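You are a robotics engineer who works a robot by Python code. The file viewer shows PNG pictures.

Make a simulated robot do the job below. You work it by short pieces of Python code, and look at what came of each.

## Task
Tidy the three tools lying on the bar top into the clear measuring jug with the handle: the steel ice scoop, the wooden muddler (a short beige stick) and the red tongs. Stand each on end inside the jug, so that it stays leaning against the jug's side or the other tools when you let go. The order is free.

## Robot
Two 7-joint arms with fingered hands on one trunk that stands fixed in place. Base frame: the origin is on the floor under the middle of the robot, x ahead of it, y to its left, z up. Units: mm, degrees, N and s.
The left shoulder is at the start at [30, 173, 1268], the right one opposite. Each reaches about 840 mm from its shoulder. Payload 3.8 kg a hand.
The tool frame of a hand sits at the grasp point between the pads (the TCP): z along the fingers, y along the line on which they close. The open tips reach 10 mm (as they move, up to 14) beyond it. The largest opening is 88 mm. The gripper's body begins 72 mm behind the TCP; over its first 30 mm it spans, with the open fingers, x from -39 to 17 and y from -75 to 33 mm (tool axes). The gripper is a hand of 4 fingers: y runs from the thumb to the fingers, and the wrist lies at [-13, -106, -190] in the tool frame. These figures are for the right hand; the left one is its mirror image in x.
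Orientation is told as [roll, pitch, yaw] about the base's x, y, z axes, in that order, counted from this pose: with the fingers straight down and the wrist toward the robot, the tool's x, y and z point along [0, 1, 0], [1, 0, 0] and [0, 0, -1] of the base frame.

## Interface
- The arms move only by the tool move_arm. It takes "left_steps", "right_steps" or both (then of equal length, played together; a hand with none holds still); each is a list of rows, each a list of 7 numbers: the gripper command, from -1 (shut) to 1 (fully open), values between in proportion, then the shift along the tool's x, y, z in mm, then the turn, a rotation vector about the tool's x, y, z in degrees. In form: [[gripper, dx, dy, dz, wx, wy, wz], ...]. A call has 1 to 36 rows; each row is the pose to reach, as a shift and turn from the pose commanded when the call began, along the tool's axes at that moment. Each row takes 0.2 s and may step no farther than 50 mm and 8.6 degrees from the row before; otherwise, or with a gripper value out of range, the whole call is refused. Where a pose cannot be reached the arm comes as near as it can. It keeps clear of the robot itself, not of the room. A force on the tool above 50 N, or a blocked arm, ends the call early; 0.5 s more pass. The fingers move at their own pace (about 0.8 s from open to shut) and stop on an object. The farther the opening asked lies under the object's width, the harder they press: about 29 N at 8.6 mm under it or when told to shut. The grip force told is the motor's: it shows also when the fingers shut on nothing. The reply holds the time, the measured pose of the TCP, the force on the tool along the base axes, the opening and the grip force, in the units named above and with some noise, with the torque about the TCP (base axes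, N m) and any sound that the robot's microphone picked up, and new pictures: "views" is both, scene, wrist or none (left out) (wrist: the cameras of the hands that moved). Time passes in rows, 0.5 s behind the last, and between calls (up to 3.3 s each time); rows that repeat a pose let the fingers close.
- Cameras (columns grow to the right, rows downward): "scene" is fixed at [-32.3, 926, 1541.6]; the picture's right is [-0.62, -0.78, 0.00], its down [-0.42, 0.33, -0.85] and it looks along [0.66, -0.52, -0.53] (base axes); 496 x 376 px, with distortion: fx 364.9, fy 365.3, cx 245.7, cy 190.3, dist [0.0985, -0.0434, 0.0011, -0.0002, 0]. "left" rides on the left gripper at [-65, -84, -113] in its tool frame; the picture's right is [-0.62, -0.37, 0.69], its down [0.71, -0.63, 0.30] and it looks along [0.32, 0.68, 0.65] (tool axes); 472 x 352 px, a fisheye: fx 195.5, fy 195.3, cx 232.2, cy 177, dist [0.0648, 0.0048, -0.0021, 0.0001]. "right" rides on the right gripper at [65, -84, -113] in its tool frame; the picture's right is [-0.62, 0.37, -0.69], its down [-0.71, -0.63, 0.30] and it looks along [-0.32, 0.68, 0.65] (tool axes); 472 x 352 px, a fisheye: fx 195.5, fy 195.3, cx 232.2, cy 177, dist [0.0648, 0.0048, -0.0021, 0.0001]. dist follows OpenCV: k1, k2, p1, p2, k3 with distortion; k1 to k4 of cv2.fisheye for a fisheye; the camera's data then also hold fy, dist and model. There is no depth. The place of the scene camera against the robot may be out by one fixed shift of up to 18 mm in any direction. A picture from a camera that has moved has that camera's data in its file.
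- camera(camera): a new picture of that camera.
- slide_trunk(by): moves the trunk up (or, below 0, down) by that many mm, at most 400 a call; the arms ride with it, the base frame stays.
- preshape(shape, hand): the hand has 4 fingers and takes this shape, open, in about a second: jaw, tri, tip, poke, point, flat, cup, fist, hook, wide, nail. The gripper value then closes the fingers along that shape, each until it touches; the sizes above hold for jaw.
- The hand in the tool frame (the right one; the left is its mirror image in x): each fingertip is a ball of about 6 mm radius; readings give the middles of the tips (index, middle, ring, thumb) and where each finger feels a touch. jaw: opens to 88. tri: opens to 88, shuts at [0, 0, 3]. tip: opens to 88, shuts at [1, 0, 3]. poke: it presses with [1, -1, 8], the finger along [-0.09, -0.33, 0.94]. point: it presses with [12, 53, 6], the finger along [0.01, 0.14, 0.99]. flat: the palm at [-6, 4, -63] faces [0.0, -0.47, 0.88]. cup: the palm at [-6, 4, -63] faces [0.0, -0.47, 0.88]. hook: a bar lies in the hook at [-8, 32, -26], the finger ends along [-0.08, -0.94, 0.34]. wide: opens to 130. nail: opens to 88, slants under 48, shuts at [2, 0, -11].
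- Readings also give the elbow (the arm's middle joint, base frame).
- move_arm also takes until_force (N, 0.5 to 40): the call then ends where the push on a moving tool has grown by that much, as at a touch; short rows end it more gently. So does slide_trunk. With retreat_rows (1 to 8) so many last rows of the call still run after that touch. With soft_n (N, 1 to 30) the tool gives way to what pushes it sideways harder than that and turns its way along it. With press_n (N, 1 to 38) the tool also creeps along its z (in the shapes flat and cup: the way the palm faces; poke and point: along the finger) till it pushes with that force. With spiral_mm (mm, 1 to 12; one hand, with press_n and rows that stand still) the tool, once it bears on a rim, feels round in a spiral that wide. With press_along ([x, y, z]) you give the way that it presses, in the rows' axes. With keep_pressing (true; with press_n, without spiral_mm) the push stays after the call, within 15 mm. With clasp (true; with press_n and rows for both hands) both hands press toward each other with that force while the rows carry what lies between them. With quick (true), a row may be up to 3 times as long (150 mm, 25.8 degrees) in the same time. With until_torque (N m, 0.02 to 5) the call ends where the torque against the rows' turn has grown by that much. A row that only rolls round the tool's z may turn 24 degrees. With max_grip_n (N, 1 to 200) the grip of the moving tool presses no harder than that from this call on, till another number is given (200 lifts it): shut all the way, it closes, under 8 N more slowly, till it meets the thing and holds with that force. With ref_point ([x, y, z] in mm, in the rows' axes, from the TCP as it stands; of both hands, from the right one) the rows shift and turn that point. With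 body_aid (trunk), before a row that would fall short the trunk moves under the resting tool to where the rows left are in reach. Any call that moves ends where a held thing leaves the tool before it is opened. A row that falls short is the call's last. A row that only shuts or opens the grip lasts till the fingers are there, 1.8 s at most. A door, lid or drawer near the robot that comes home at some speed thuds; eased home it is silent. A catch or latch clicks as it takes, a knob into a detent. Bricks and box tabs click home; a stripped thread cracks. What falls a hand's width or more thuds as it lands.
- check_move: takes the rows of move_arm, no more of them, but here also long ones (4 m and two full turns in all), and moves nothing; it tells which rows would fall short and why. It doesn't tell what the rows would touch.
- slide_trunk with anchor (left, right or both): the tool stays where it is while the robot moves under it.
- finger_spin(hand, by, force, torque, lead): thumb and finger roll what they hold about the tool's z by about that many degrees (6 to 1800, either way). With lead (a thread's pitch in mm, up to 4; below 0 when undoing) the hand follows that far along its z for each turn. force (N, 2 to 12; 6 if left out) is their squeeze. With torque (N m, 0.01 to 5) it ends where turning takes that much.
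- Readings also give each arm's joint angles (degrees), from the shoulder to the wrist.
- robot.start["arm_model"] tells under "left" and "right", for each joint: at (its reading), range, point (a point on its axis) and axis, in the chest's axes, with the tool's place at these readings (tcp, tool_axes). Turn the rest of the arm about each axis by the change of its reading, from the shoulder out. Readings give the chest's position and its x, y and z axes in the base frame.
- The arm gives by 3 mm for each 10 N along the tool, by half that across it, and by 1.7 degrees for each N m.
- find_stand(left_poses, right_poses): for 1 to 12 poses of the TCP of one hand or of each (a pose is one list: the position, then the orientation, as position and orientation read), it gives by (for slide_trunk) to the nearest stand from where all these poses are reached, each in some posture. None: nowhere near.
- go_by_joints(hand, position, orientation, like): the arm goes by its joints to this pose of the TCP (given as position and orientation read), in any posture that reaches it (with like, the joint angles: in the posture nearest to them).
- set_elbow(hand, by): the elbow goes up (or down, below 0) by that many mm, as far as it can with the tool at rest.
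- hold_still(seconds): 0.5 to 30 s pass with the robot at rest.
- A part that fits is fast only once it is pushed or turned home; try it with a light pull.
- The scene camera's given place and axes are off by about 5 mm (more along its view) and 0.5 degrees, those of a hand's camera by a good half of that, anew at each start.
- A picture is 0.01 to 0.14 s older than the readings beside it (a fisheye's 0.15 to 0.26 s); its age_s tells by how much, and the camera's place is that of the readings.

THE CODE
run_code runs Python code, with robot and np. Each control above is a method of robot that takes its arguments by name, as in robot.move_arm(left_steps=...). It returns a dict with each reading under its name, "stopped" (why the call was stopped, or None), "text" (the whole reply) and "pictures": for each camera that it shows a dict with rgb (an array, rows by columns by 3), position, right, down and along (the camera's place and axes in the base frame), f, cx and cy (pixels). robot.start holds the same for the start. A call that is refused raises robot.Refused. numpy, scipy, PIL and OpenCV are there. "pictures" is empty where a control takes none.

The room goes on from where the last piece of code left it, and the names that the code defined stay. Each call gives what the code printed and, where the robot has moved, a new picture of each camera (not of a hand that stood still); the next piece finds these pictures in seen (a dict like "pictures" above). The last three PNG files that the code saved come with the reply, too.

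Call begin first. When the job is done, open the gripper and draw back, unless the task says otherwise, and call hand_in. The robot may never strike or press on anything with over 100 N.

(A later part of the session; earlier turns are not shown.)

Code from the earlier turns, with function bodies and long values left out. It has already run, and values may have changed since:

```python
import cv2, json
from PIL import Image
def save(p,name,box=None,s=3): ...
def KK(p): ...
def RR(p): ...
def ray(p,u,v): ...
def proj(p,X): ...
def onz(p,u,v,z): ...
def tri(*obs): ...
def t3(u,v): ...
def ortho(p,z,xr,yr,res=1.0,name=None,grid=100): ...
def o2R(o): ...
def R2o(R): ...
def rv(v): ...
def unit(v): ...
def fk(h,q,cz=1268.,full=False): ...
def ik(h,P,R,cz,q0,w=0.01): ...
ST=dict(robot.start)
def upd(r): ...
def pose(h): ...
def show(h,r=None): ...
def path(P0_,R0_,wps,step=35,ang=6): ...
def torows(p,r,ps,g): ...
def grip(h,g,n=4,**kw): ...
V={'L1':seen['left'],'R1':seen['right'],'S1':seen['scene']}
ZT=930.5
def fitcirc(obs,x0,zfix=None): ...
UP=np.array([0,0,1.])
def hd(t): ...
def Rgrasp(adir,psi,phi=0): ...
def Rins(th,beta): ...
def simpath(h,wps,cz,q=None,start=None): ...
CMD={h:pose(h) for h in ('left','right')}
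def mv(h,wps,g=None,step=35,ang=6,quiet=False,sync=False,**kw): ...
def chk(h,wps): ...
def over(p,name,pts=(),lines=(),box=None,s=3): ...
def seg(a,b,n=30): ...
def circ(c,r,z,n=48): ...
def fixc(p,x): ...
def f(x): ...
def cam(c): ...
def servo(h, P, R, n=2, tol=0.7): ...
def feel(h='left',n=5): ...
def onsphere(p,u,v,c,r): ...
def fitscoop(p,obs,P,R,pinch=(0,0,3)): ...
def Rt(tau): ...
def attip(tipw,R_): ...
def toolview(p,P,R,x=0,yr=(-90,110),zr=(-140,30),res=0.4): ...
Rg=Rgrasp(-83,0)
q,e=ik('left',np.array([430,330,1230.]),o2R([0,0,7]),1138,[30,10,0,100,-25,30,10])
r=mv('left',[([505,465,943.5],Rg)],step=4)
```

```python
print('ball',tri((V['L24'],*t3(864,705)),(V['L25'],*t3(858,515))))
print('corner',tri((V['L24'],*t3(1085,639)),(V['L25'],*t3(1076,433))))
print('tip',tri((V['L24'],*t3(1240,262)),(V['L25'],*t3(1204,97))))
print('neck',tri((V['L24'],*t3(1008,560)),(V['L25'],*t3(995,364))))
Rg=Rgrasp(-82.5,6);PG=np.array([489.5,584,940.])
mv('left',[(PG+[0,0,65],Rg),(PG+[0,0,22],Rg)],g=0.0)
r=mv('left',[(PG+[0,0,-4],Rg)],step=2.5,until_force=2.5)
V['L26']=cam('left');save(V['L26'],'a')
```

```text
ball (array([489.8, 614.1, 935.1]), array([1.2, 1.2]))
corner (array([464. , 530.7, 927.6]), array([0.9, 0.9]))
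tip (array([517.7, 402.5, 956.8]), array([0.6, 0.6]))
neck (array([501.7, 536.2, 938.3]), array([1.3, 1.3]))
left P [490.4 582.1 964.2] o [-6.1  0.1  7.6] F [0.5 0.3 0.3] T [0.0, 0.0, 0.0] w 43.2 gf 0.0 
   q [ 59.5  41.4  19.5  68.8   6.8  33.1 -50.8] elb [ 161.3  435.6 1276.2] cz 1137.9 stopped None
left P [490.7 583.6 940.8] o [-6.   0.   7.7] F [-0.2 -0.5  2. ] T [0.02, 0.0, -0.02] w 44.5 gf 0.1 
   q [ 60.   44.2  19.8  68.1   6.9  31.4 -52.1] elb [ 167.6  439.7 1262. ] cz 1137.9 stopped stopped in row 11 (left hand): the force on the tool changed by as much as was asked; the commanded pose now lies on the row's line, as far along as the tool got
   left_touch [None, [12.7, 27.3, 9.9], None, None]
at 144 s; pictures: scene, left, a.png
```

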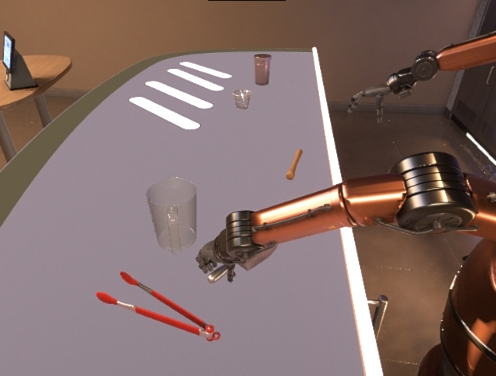

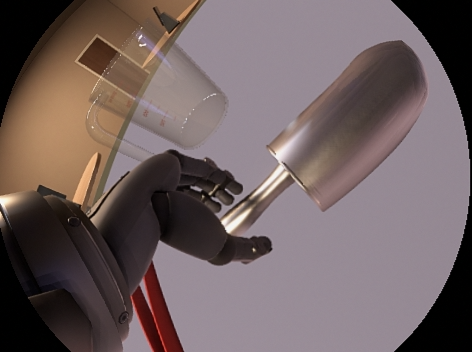

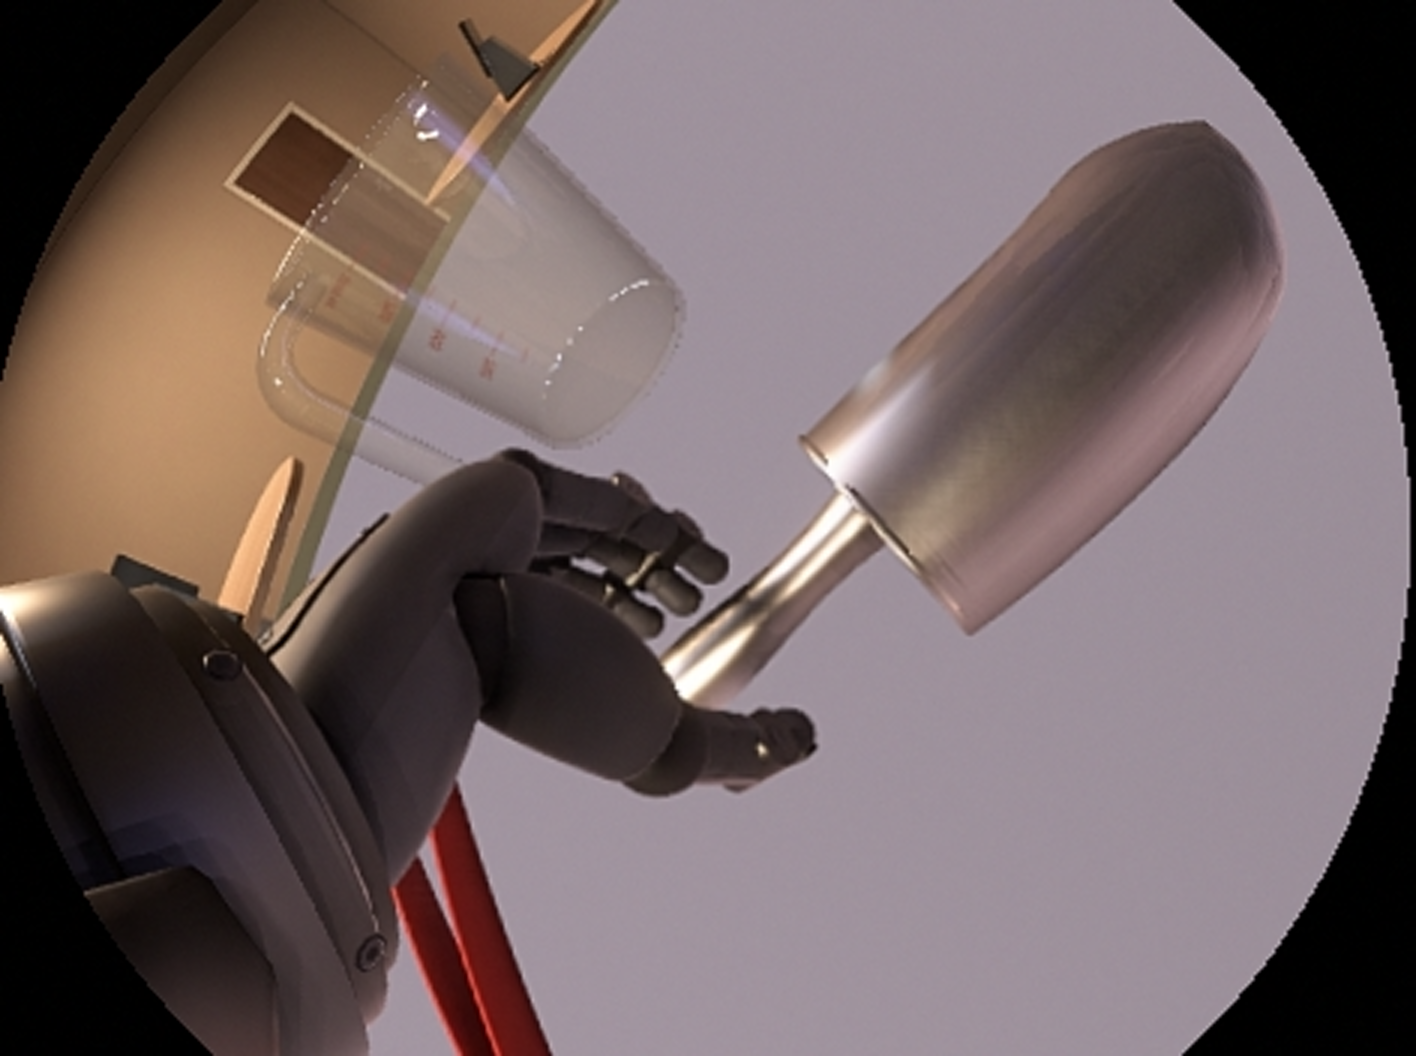

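```python
grip('left',-1,4,max_grip_n=6);feel(n=2)
grip('left',-1,4,max_grip_n=15);feel(n=2)
grip('left',-1,4,max_grip_n=25);feel(n=3)
V['L27']=cam('left');save(V['L27'],'a')
```

```text
left P [490.8 584.6 939.7] o [-6.   0.   7.7] F [ 0.5  0.  -0.3] T [0.0, -0.01, 0.02] w 11.9 gf 6.4 
   q [ 59.9  44.3  19.7  68.    6.8  31.4 -52.1] elb [ 167.6  439.7 1262. ] cz 1137.9 stopped None
   left_touch [[-6.1, 11.2, -10.1], None, None, [-0.3, -9.2, -9.8]]
index [-4.9  6.9  2.9] [ -6.3  11.7 -11.6] d [ -1.4   4.8 -14.5] 2
middle [9.  6.6 2.4] [nan nan nan] d [nan nan nan] 0
ring [23.  11.7  0.1] [nan nan nan] d [nan nan nan] 0
thumb [-0.5 -6.9  0.8] [ -0.   -8.4 -13.1] d [  0.5  -1.5 -13.9] 2
w [8.6, 6.9] gf 6.0 F [0.15, 0.0, 0.4]
left P [490.7 584.6 939.8] o [-6.   0.   7.7] F [-0.1  0.   0. ] T [0.0, 0.04, 0.01] w 5.7 gf 14.6 
   q [ 59.9  44.3  19.7  68.    6.8  31.4 -52.1] elb [ 167.6  439.7 1262. ] cz 1137.9 stopped None
   left_touch [[-4.8, 11.4, -14.7], None, None, [-0.2, -7.6, -16.3]]
index [-4.2  5.8  2.6] [ -6.   11.8 -15.6] d [ -1.8   6.  -18.2] 2
middle [8.6 2.6 1.9] [nan nan nan] d [nan nan nan] 0
ring [23.7  9.5 -0.6] [nan nan nan] d [nan nan nan] 0
thumb [-0.1 -2.8  0.4] [ -0.1  -7.  -16. ] d [  0.   -4.2 -16.4] 2
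w [5.4, 5.4] gf 14.8 F [0.15, 0.25, -0.1]
left P [490.8 584.7 939.8] o [-6.   0.   7.7] F [ 0.6  0.6 -0.2] T [-0.03, 0.01, -0.01] w 4.6 gf 25.0 
   q [ 59.9  44.3  19.7  68.    6.8  31.4 -52. ] elb [ 167.6  439.7 1262. ] cz 1137.9 stopped None
   left_touch [[-7.3, 11.5, -15.9], [7.6, 12.5, -15.3], [24.9, 16.3, -20.8], [-1.6, -6.8, -15.8]]
index [-3.9  5.1  2.6] [ -6.5  11.9 -16.1] d [ -2.6   6.8 -18.7] 3
middle [ 7.8  0.  -0.2] [  8.   13.4 -14.5] d [  0.2  13.4 -14.3] 3
ring [22.5  4.5 -2.5] [ 25.2  15.7 -21. ] d [  2.7  11.2 -18.5] 3
thumb [-0.6 -2.1 -0.7] [ -1.   -7.2 -15.8] d [ -0.4  -5.1 -15.1] 3
w [4.5, 4.5, 4.5] gf 24.9 F [-0.37, -0.23, -0.2]
at 152 s; pictures: scene, left, a.png
```

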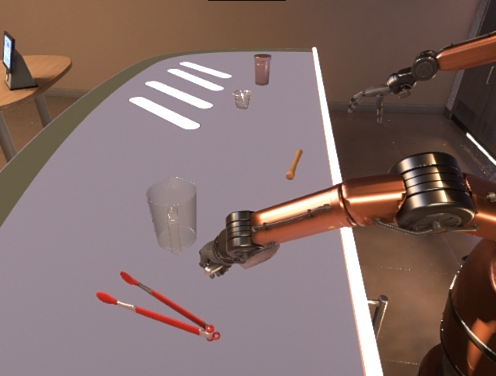

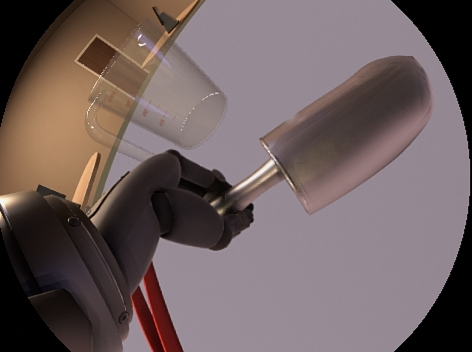

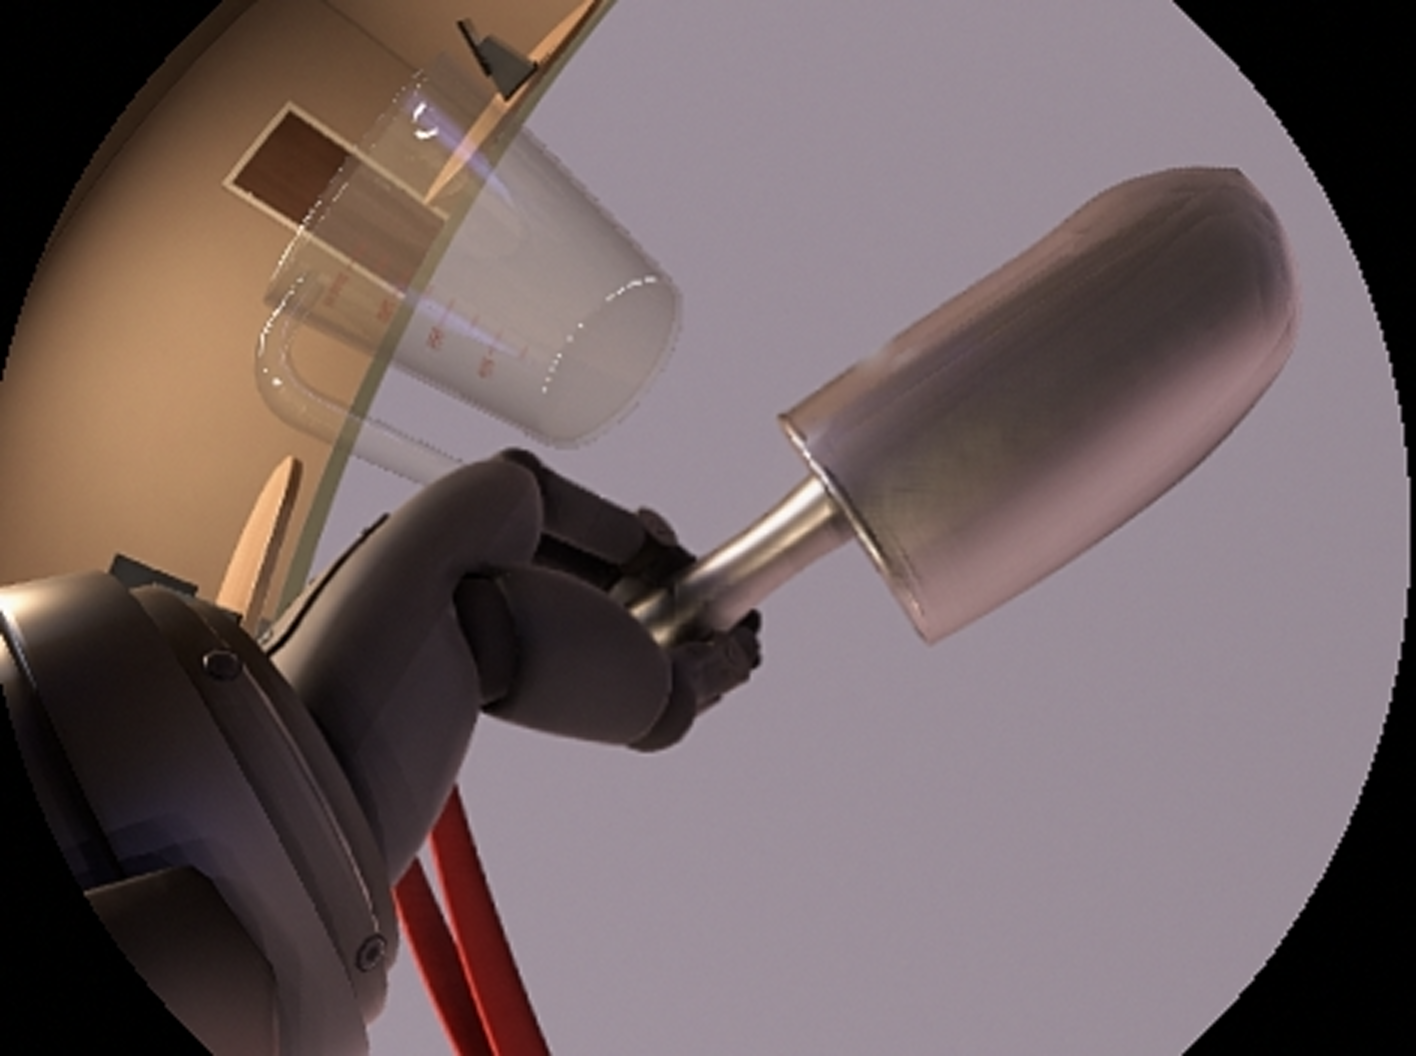

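```python
P,R=pose('left');PIN=np.array([-1,2,-20.]);pin=P+R@PIN
tip=onsphere(V['L27'],*t3(1238,169),pin,185);print('pin',pin,'tip',tip,R.T@(tip-P))
tipf=onsphere(V['L26'],*t3(1203,121),np.array([491,584,943.]),185);print(tipf)
Pc,Rc=CMD['left']=(P,R)
d=pin-tip;el=np.degrees(np.arcsin(d[2]/np.linalg.norm(d)));ax=unit(np.cross(d,UP));print(el,ax)
def htip(e):
    e=np.radians(e);return max(z*np.cos(e)-x*np.sin(e) for x,z in [(0,0),(8,7),(22,13),(45,17)])
ER=[]
for e_ in np.linspace(el,90,10)[1:]:
    Q=rv(ax*(e_-el));piv=np.r_[tip[:2],ZT+htip(e_)+1];ER.append((piv+Q@(Pc-tip),Q@Rc))
simpath('left',ER,1138)
print(chk('left',ER))
```

```text
pin [492.6 586.  959.8] tip [507.6 402.  946.8] [-182.9   -7.5   12.3]
[518.4 401.6 957.2]
4.037567580032899 [ 1.   0.1 -0. ]
[490.8 583.2 962.5] [ 3.5 -0.3  7.6] q [ 54.6  38.   14.   76.    2.6  22.3 -49.4] err 0.0 elb [ 167.5  421.3 1295.5] wr [ 384.7  570.  1152.2] 532
[491.3 576.8 988.2] [13.1 -0.8  7.5] q [ 44.3  31.9   3.1  84.1  -2.2  13.5 -44.2] err 0.0 elb [ 174.5  390.9 1330.5] wr [ 387.8  532.2 1174.5] 508
[ 492.2  565.5 1014.9] [22.6 -1.2  7.3] q [ 24.8  28.1 -17.9  91.4  -5.    5.5 -38.6] err 0.0 elb [ 190.   346.1 1361.2] wr [ 391.1  490.7 1192.6] 484
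[ 493.5  549.7 1039.4] [32.2 -1.7  7.1] q [ -0.   29.8 -44.3  98.1  -1.2  -1.8 -37.7] err 0.0 elb [ 212.   288.2 1380.8] wr [ 394.7  446.4 1203.7] 460
[ 495.2  529.9 1062.5] [41.7 -2.   6.8] q [-19.3  36.6 -64.5 103.8   4.9  -7.8 -38.4] err 0.0 elb [ 233.3  224.  1385.7] wr [ 398.5  400.6 1208.7] 439
[ 497.1  506.4 1082. ] [51.3 -2.4  6.4] q [-31.6  46.6 -77.1 108.6  11.  -12.4 -38.4] err 0.0 elb [ 252.1  156.8 1373.9] wr [ 402.2  354.7 1206.1] 420
[ 499.2  480.1 1097.4] [60.8 -2.6  6. ] q [-39.5  58.7 -84.9 112.4  17.4 -15.2 -38. ] err 0.0 elb [ 266.2   89.9 1344. ] wr [ 405.8  309.8 1195.9] 404
[ 501.5  451.5 1108.1] [70.4 -2.8  5.5] q [-44.7  72.4 -90.1 115.1  24.2 -15.8 -37.4] err 0.0 elb [ 273.    27.4 1295.6] wr [ 409.3  267.2 1178.4] 393
[ 504.   421.7 1113.9] [79.9 -2.9  5.1] q [-48.4  87.5 -94.3 116.6  31.3 -13.9 -36.5] err 0.0 elb [ 270.2  -24.8 1228.5] wr [ 412.5  228.1 1154. ] 387
every row is in reach
left fingertips at the last pose, as now bent (base frame): [[507.0, 422.0, 1111.0], [501.0, 422.0, 1124.0], [504.0, 423.0, 1139.0], [500.0, 420.0, 1115.0]]
at 152 s; pictures: scene
```

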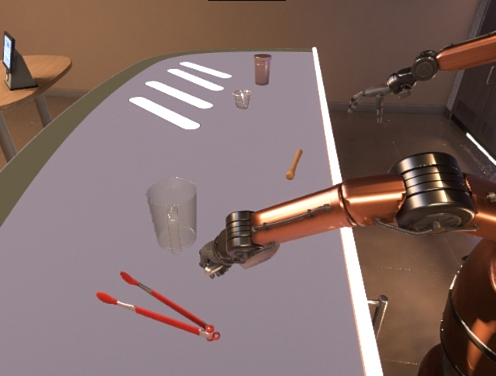

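```python
r=mv('left',ER[:4],step=10,ang=3);feel(n=2)
V['L28']=cam('left');save(V['L28'],'a')
if not r['stopped'] and abs(ST['left_contact_force'][2])<3:
    r=mv('left',ER[4:],step=10,ang=3);feel(n=3)
    V['L29']=cam('left');save(V['L29'],'b')
    save(cam('scene'),'c',(190,130,340,280),6)
```

```text
left P [ 492.   548.4 1040.1] o [32.  -2.   6.8] F [0.5 0.2 0.3] T [-0.01, -0.03, -0.02] w 1.2 gf 25.2 
   q [ -0.3  29.  -44.6  98.8  -9.2  -2.1 -30.1] elb [ 208.3  289.4 1382.2] cz 1137.9 stopped None
   left_touch [[-5.8, 10.8, -18.7], None, [23.7, 13.6, -21.4], [-1.0, -5.7, -17.7]]
index [-4.4  4.   2.3] [ -5.9  11.5 -18. ] d [ -1.5   7.5 -20.3] 2
middle [ 9.7 -0.8 -0.4] [nan nan nan] d [nan nan nan] 0
ring [21.6  0.2 -2.2] [ 24.4  13.  -22. ] d [  2.8  12.8 -19.8] 2
thumb [-1.2 -1.7  0.2] [ -1.   -6.  -18.1] d [  0.2  -4.2 -18.3] 2
w [1.4, 1.4] gf 25.2 F [0.1, -0.5, -0.75]
left P [ 497.6  472.9 1103.9] o [63.3 -2.6  5.9] F [-0.9  0.3 -0.4] T [0.0, 0.02, -0.02] w 0.0 gf 25.0 
   q [-41.9  64.4 -89.  113.7  10.6 -14.6 -27.7] elb [ 270.8   61.8 1327.2] cz 1136.7 stopped stopped in row 15 (left hand): the held thing left the tool; the commanded pose is now the measured one
index [-5.3 -0.4  1.8] [ -8.6  10.6 -39.6] d [ -3.3  11.  -41.4] 1
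middle [ 9.6 -1.   0.9] [nan nan nan] d [nan nan nan] 0
ring [22.  -1.6 -1.9] [nan nan nan] d [nan nan nan] 0
thumb [ 0.4  6.5 -2. ] [ -3.1  -8.2 -35.6] d [ -3.5 -14.7 -33.6] 1
w [0.0, 0.0, 0.0] gf 25.1 F [-0.17, -0.13, -0.47]
at 162 s; pictures: scene, left, a.png, b.png, c.png
```

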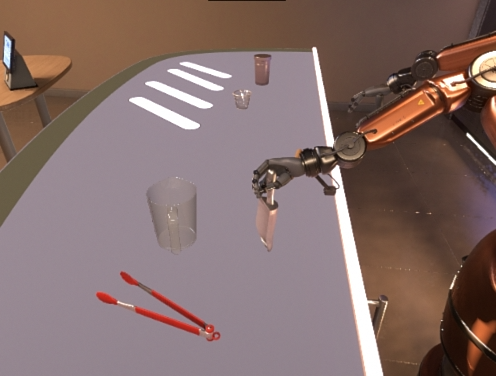

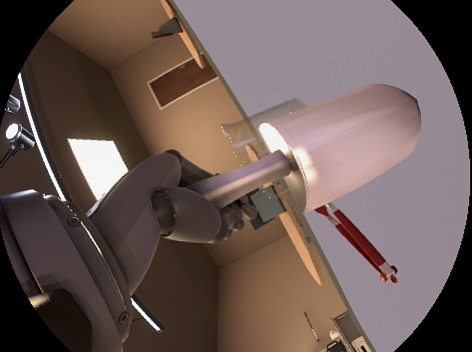

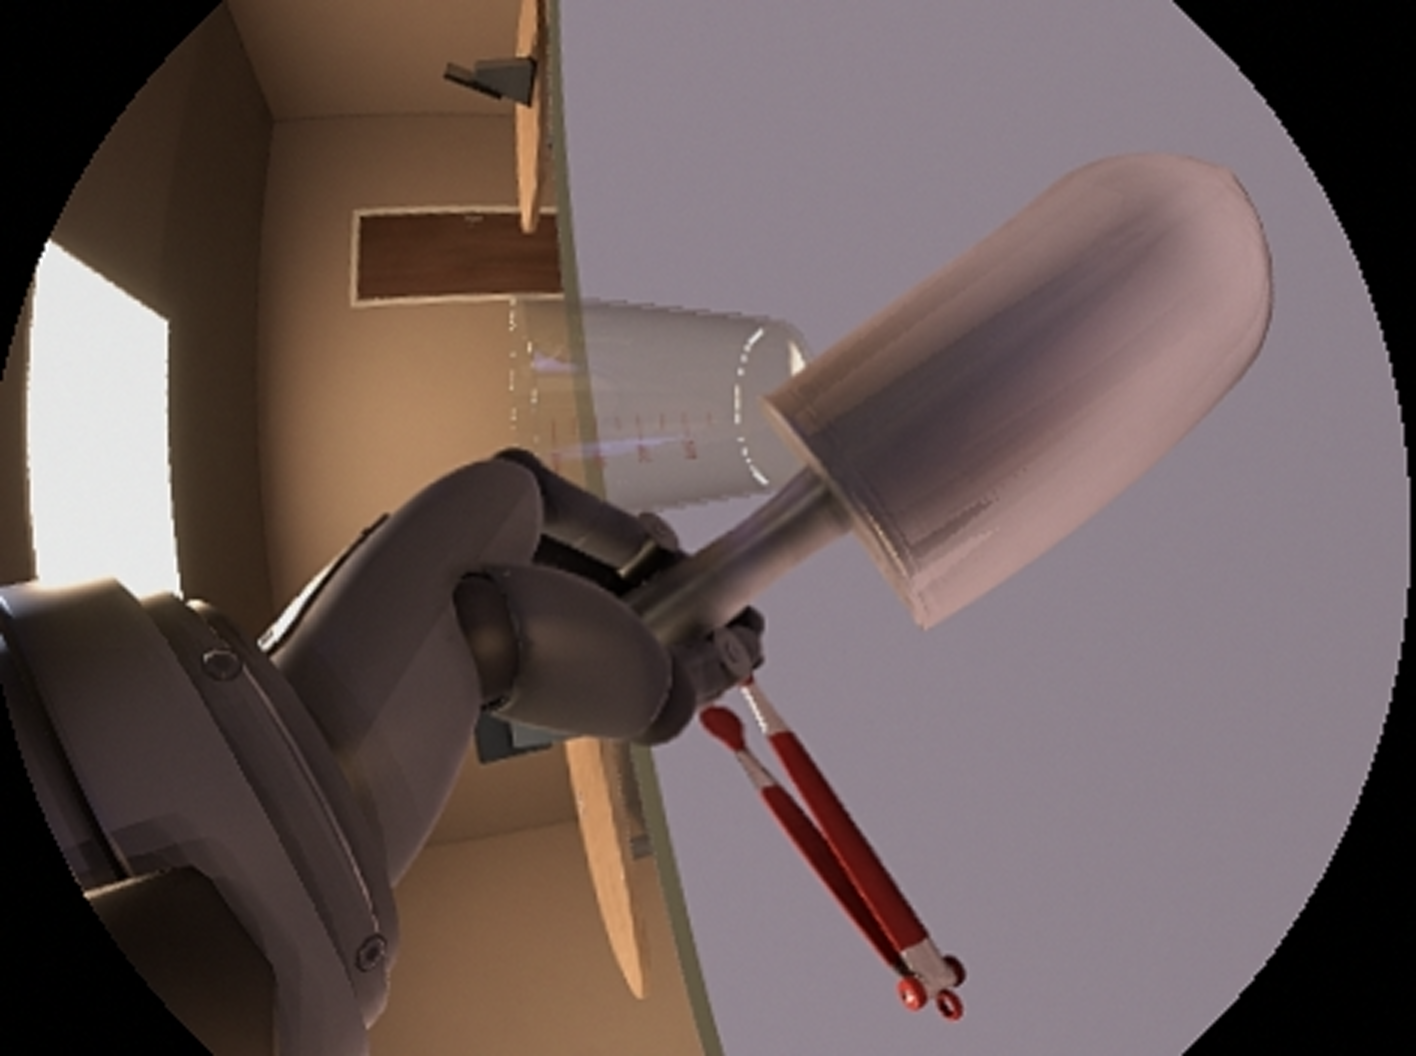

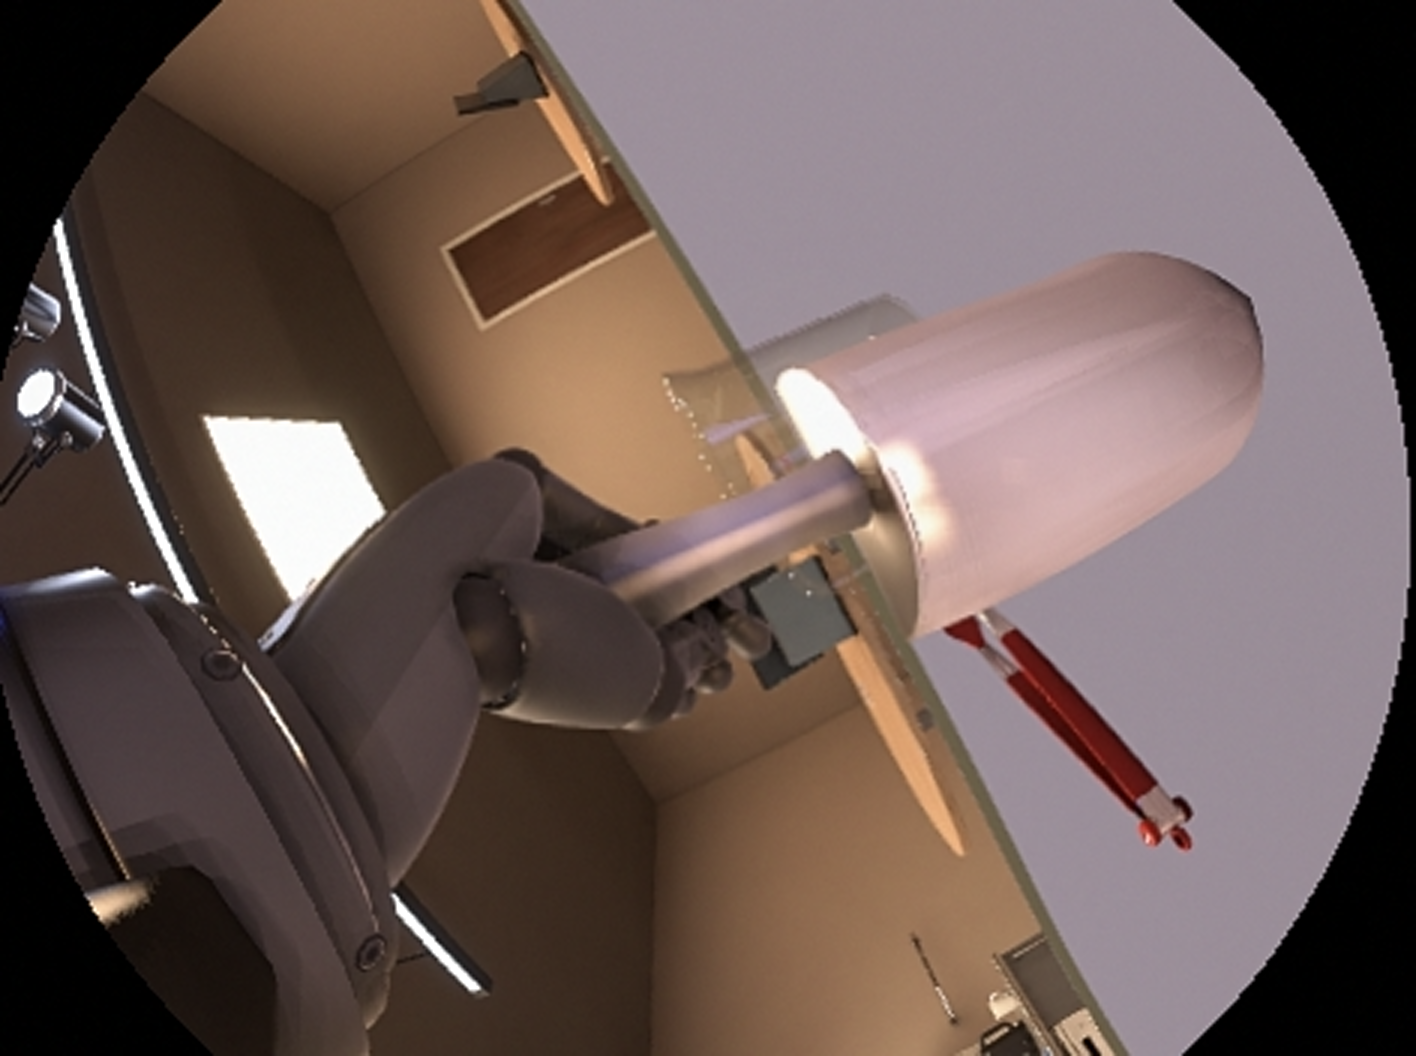

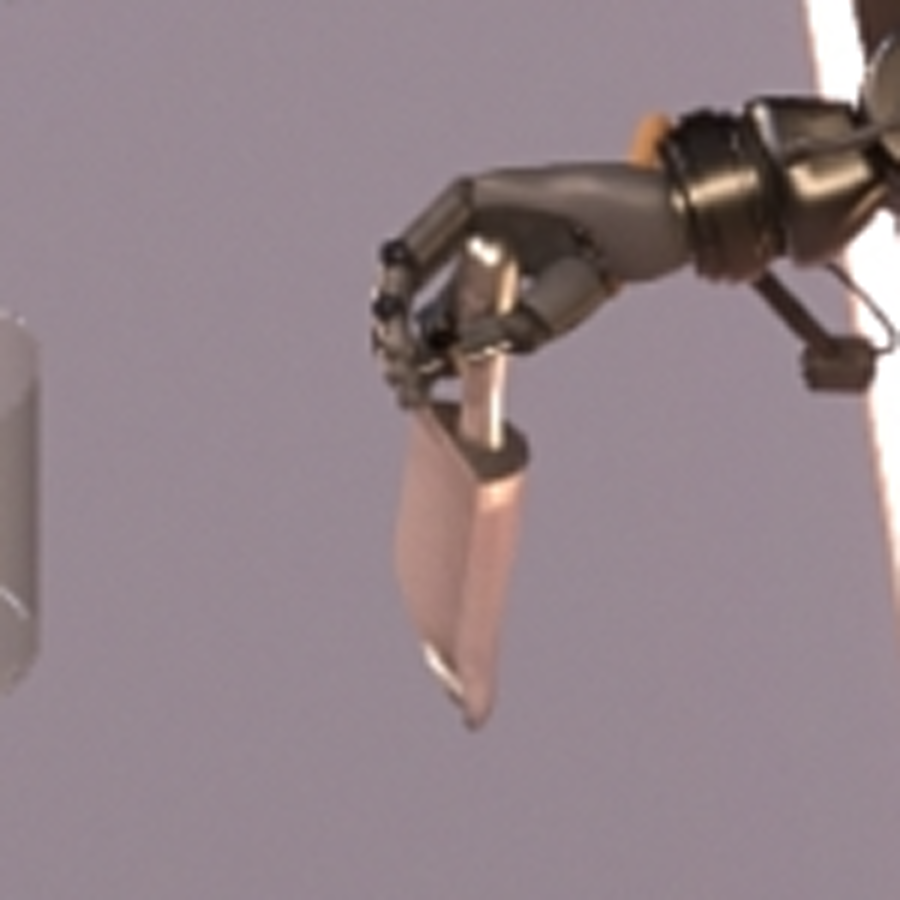

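```python
grip('left',-1,3,max_grip_n=200)
P,R=pose('left');tip=onz(V['L29'],*t3(1250,298),ZT);pin=P+R@[-4,1,-39];print('tip',tip,'pin',pin,np.linalg.norm(pin-tip))
d=pin-tip;el=np.degrees(np.arcsin(d[2]/np.linalg.norm(d)));print(el)
```

```text
left P [ 499.1  472.1 1103.6] o [63.4 -2.6  5.9] F [ 0.5  0.8 -0.8] T [-0.01, 0.0, 0.0] w 0.0 gf 13.0 
   q [-41.9  64.4 -88.9 113.7  10.6 -14.6 -27.8] elb [ 270.8   61.8 1327.2] cz 1137.6 stopped None
   left_touch [[-7.8, 10.0, -41.0], None, None, [-2.8, -8.5, -36.5]]
tip [492.5 436.8 930.5] pin [ 503.2  435.7 1117.5] 187.32618008256517
86.7079631733325
at 163 s; pictures: scene
```

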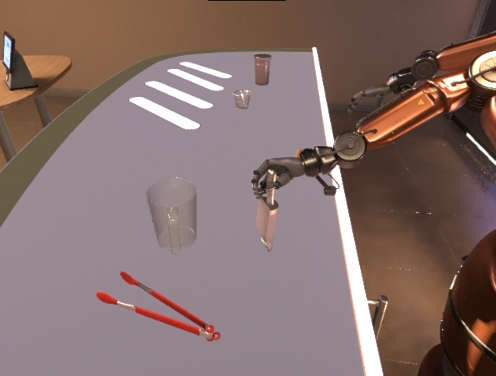

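```python
CMD['left']=pose('left');ims=[]
def crop(p,box,s=3): return cv2.resize(np.asarray(p['rgb'])[box[1]:box[3],box[0]:box[2]],None,fx=s,fy=s,interpolation=cv2.INTER_CUBIC).astype(np.uint8)
ims.append(crop(cam('left'),(190,60,440,260),2))
for i in range(3):
    r=mv('left',[(CMD['left'][0]+[0,0,6],CMD['left'][1])],step=3,quiet=True);print(i,r['stopped'],ST['left_position']);feel(n=3)
    ims.append(crop(cam('left'),(190,60,440,260),2))
Image.fromarray(np.vstack([np.hstack(ims[:2]),np.hstack(ims[2:])])).save('a.png')
save(cam('scene'),'c',(190,130,340,280),6)
```

```text
0 None [497.5, 471.2, 1108.2]
index [-5.3 -2.7  2.2] [ -8.2   9.9 -41.8] d [ -2.9  12.7 -44. ] 3
middle [ 8.9 -3.6  0.6] [nan nan nan] d [nan nan nan] 0
ring [22.6 -3.2 -2. ] [nan nan nan] d [nan nan nan] 0
thumb [ 1.2  9.4 -2.8] [ -4.2 -10.7 -47.9] d [ -5.4 -20.1 -45.1] 3
w [0.0, 0.0, 0.0] gf 28.4 F [0.1, 0.2, -1.13]
1 None [497.8, 470.9, 1113.9]
index [-5.2 -4.7  1.2] [ -8.2  10.1 -42.6] d [ -3.   14.8 -43.8] 3
middle [ 9.2 -4.7 -0.3] [nan nan nan] d [nan nan nan] 0
ring [22.3 -3.8 -2.5] [nan nan nan] d [nan nan nan] 0
thumb [ 2.7 11.3 -4.2] [ -3.8  -9.8 -48.2] d [ -6.5 -21.1 -44. ] 3
w [0.0, 0.0, 0.0] gf 28.5 F [-0.1, 0.3, -1.27]
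2 None [499.4, 471.0, 1120.6]
index [-5.2 -4.7  1.2] [ -8.1  10.1 -43.1] d [ -2.9  14.8 -44.3] 3
middle [ 9.2 -4.7 -0.3] [nan nan nan] d [nan nan nan] 0
ring [22.3 -3.8 -2.5] [nan nan nan] d [nan nan nan] 0
thumb [ 2.7 11.3 -4.2] [ -3.9  -9.8 -47.8] d [ -6.6 -21.1 -43.6] 3
w [0.0, 0.0, 0.0] gf 29.4 F [0.4, -0.3, -0.93]
at 170 s; pictures: scene, left, a.png, c.png
```

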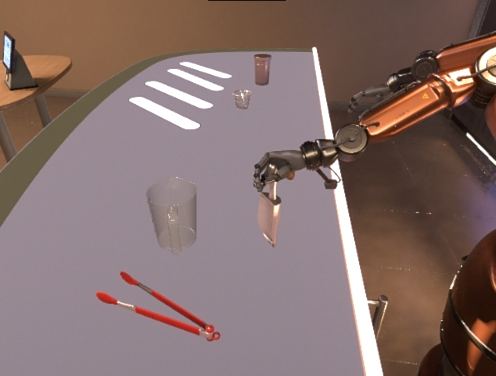

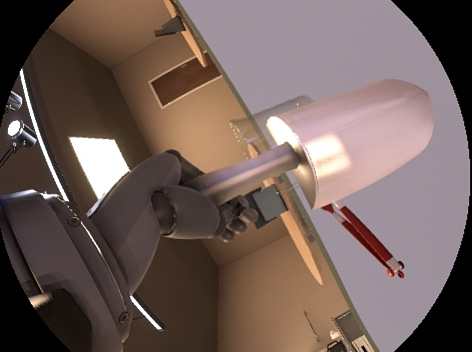

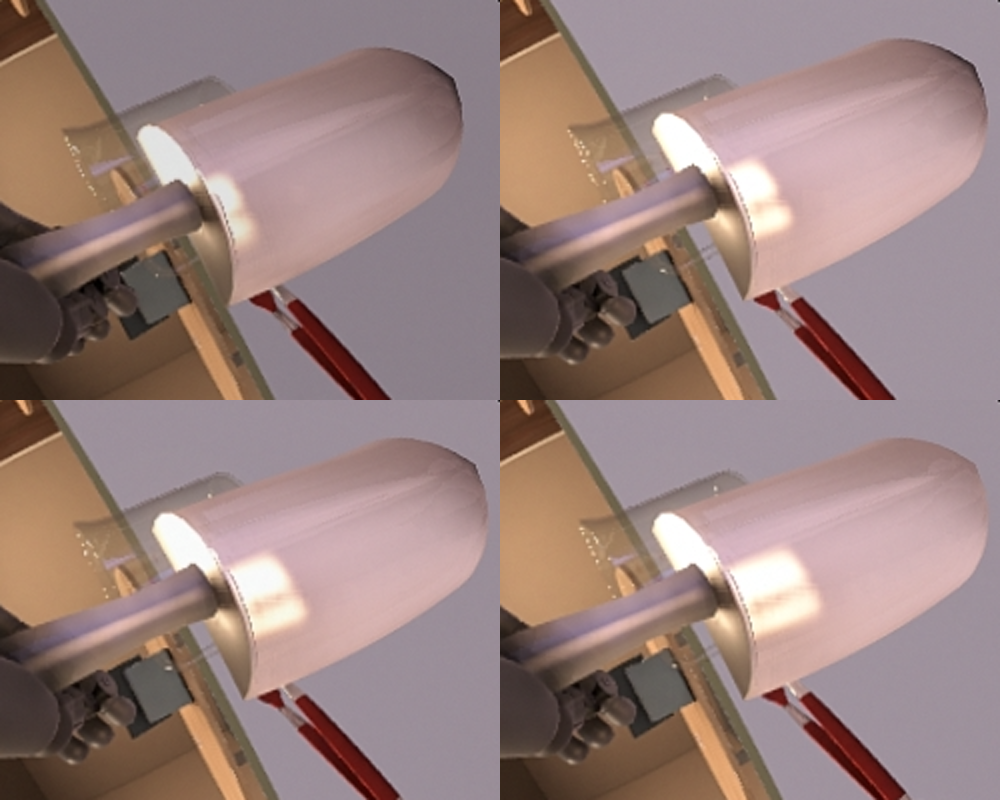

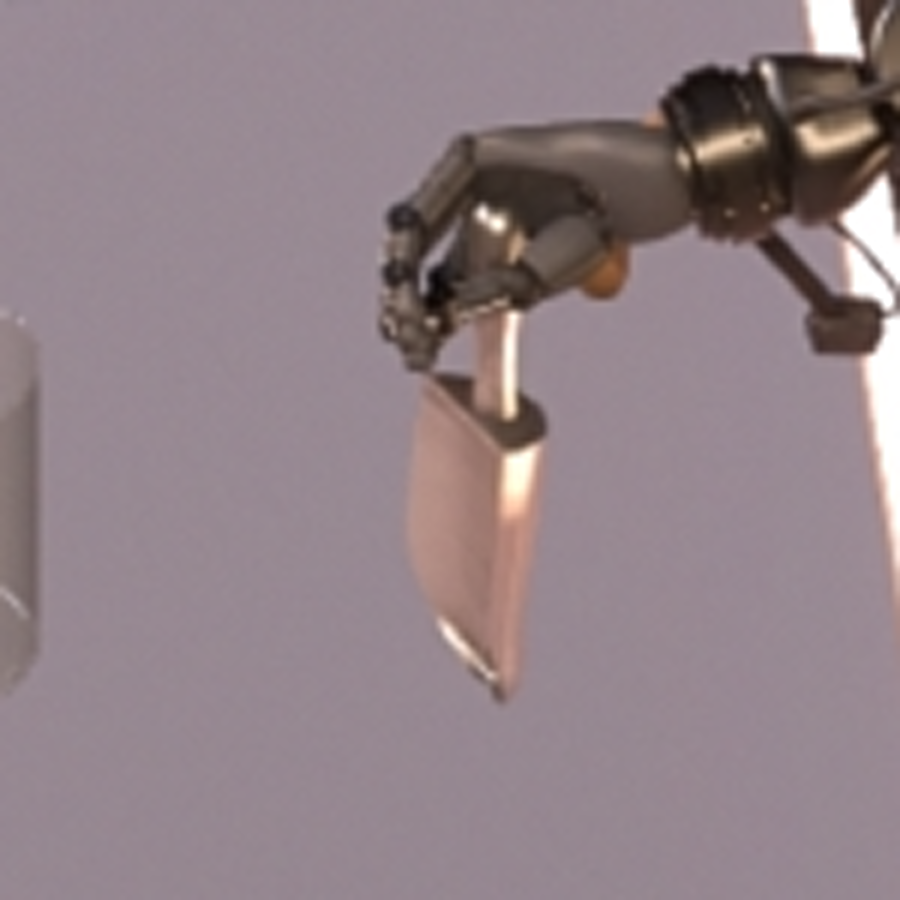

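```python
ims=[crop(cam('left'),(190,60,440,260),2)]
robot.hold_still(seconds=8);feel(n=2);ims.append(crop(cam('left'),(190,60,440,260),2))
P,R=CMD['left']
r=mv('left',[(P+[0,0,10],R),(P,R),(P+[0,0,10],R),(P,R),(P+[0,0,10],R),(P,R)],step=10);feel(n=2);ims.append(crop(cam('left'),(190,60,440,260),2))
r=mv('left',[(P+[30,20,0],R),(P,R),(P+[30,20,0],R)],step=8);feel(n=3);V['L30']=cam('left');ims.append(crop(V['L30'],(190,60,440,260),2))
Image.fromarray(np.vstack([np.hstack(ims[:2]),np.hstack(ims[2:])])).save('a.png')
save(V['L30'],'b');V['S30']=cam('scene');save(V['S30'],'c',(190,130,340,280),6)
```

```text
index [-3.5 -4.4  0.6] [ -8.   10.2 -43.5] d [ -4.5  14.6 -44.1] 2
middle [ 9.2 -4.7 -0.3] [nan nan nan] d [nan nan nan] 0
ring [22.3 -3.8 -2.5] [nan nan nan] d [nan nan nan] 0
thumb [ 2.7 11.3 -4.2] [ -3.7  -9.8 -47.9] d [ -6.4 -21.1 -43.6] 2
w [0.0, 0.0] gf 29.2 F [0.1, 0.35, -1.45]
left P [ 497.6  473.1 1120.9] o [63.1 -2.9  5.9] F [-0.8  0.3 -1.5] T [0.04, 0.02, 0.05] w 0.0 gf 29.0 
   q [-43.4  62.3 -90.6 113.2   9.2 -13.  -28.4] elb [ 262.    63.9 1337.6] cz 1137.6 stopped None
   left_touch [[-7.5, 10.4, -42.3], None, None, [-4.7, -10.6, -48.4]]
index [-3.5 -4.4  0.6] [ -8.   11.2 -43.5] d [ -4.5  15.6 -44.1] 2
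middle [ 9.2 -4.7 -0.3] [nan nan nan] d [nan nan nan] 0
ring [22.3 -3.8 -2.5] [nan nan nan] d [nan nan nan] 0
thumb [ 2.7 11.3 -4.2] [ -4.1 -10.2 -49.4] d [ -6.8 -21.5 -45.2] 2
w [0.0, 0.0] gf 29.4 F [-0.1, -0.05, -0.95]
left P [ 528.4  490.6 1120.9] o [63.2 -3.1  6. ] F [ 1.2  0.1 -2.4] T [0.02, 0.02, 0.03] w 0.0 gf 28.6 
   q [-37.4  63.  -88.3 104.5   9.1  -9.5 -27.9] elb [ 279.1   84.9 1324.4] cz 1137.6 stopped None
   left_touch [[-7.6, 11.0, -42.8], None, None, [-3.7, -9.7, -48.8]]
index [-3.5 -4.4  0.6] [ -8.1  10.7 -43.3] d [ -4.6  15.1 -43.9] 3
middle [ 9.2 -4.7 -0.3] [nan nan nan] d [nan nan nan] 0
ring [22.3 -3.8 -2.5] [nan nan nan] d [nan nan nan] 0
thumb [ 2.7 11.3 -4.2] [ -4.5 -10.2 -49.5] d [ -7.2 -21.5 -45.3] 3
w [0.0, 0.0, 0.0] gf 29.4 F [-0.33, -0.17, -1.23]
at 186 s; pictures: scene, left, a.png, b.png, c.png
```

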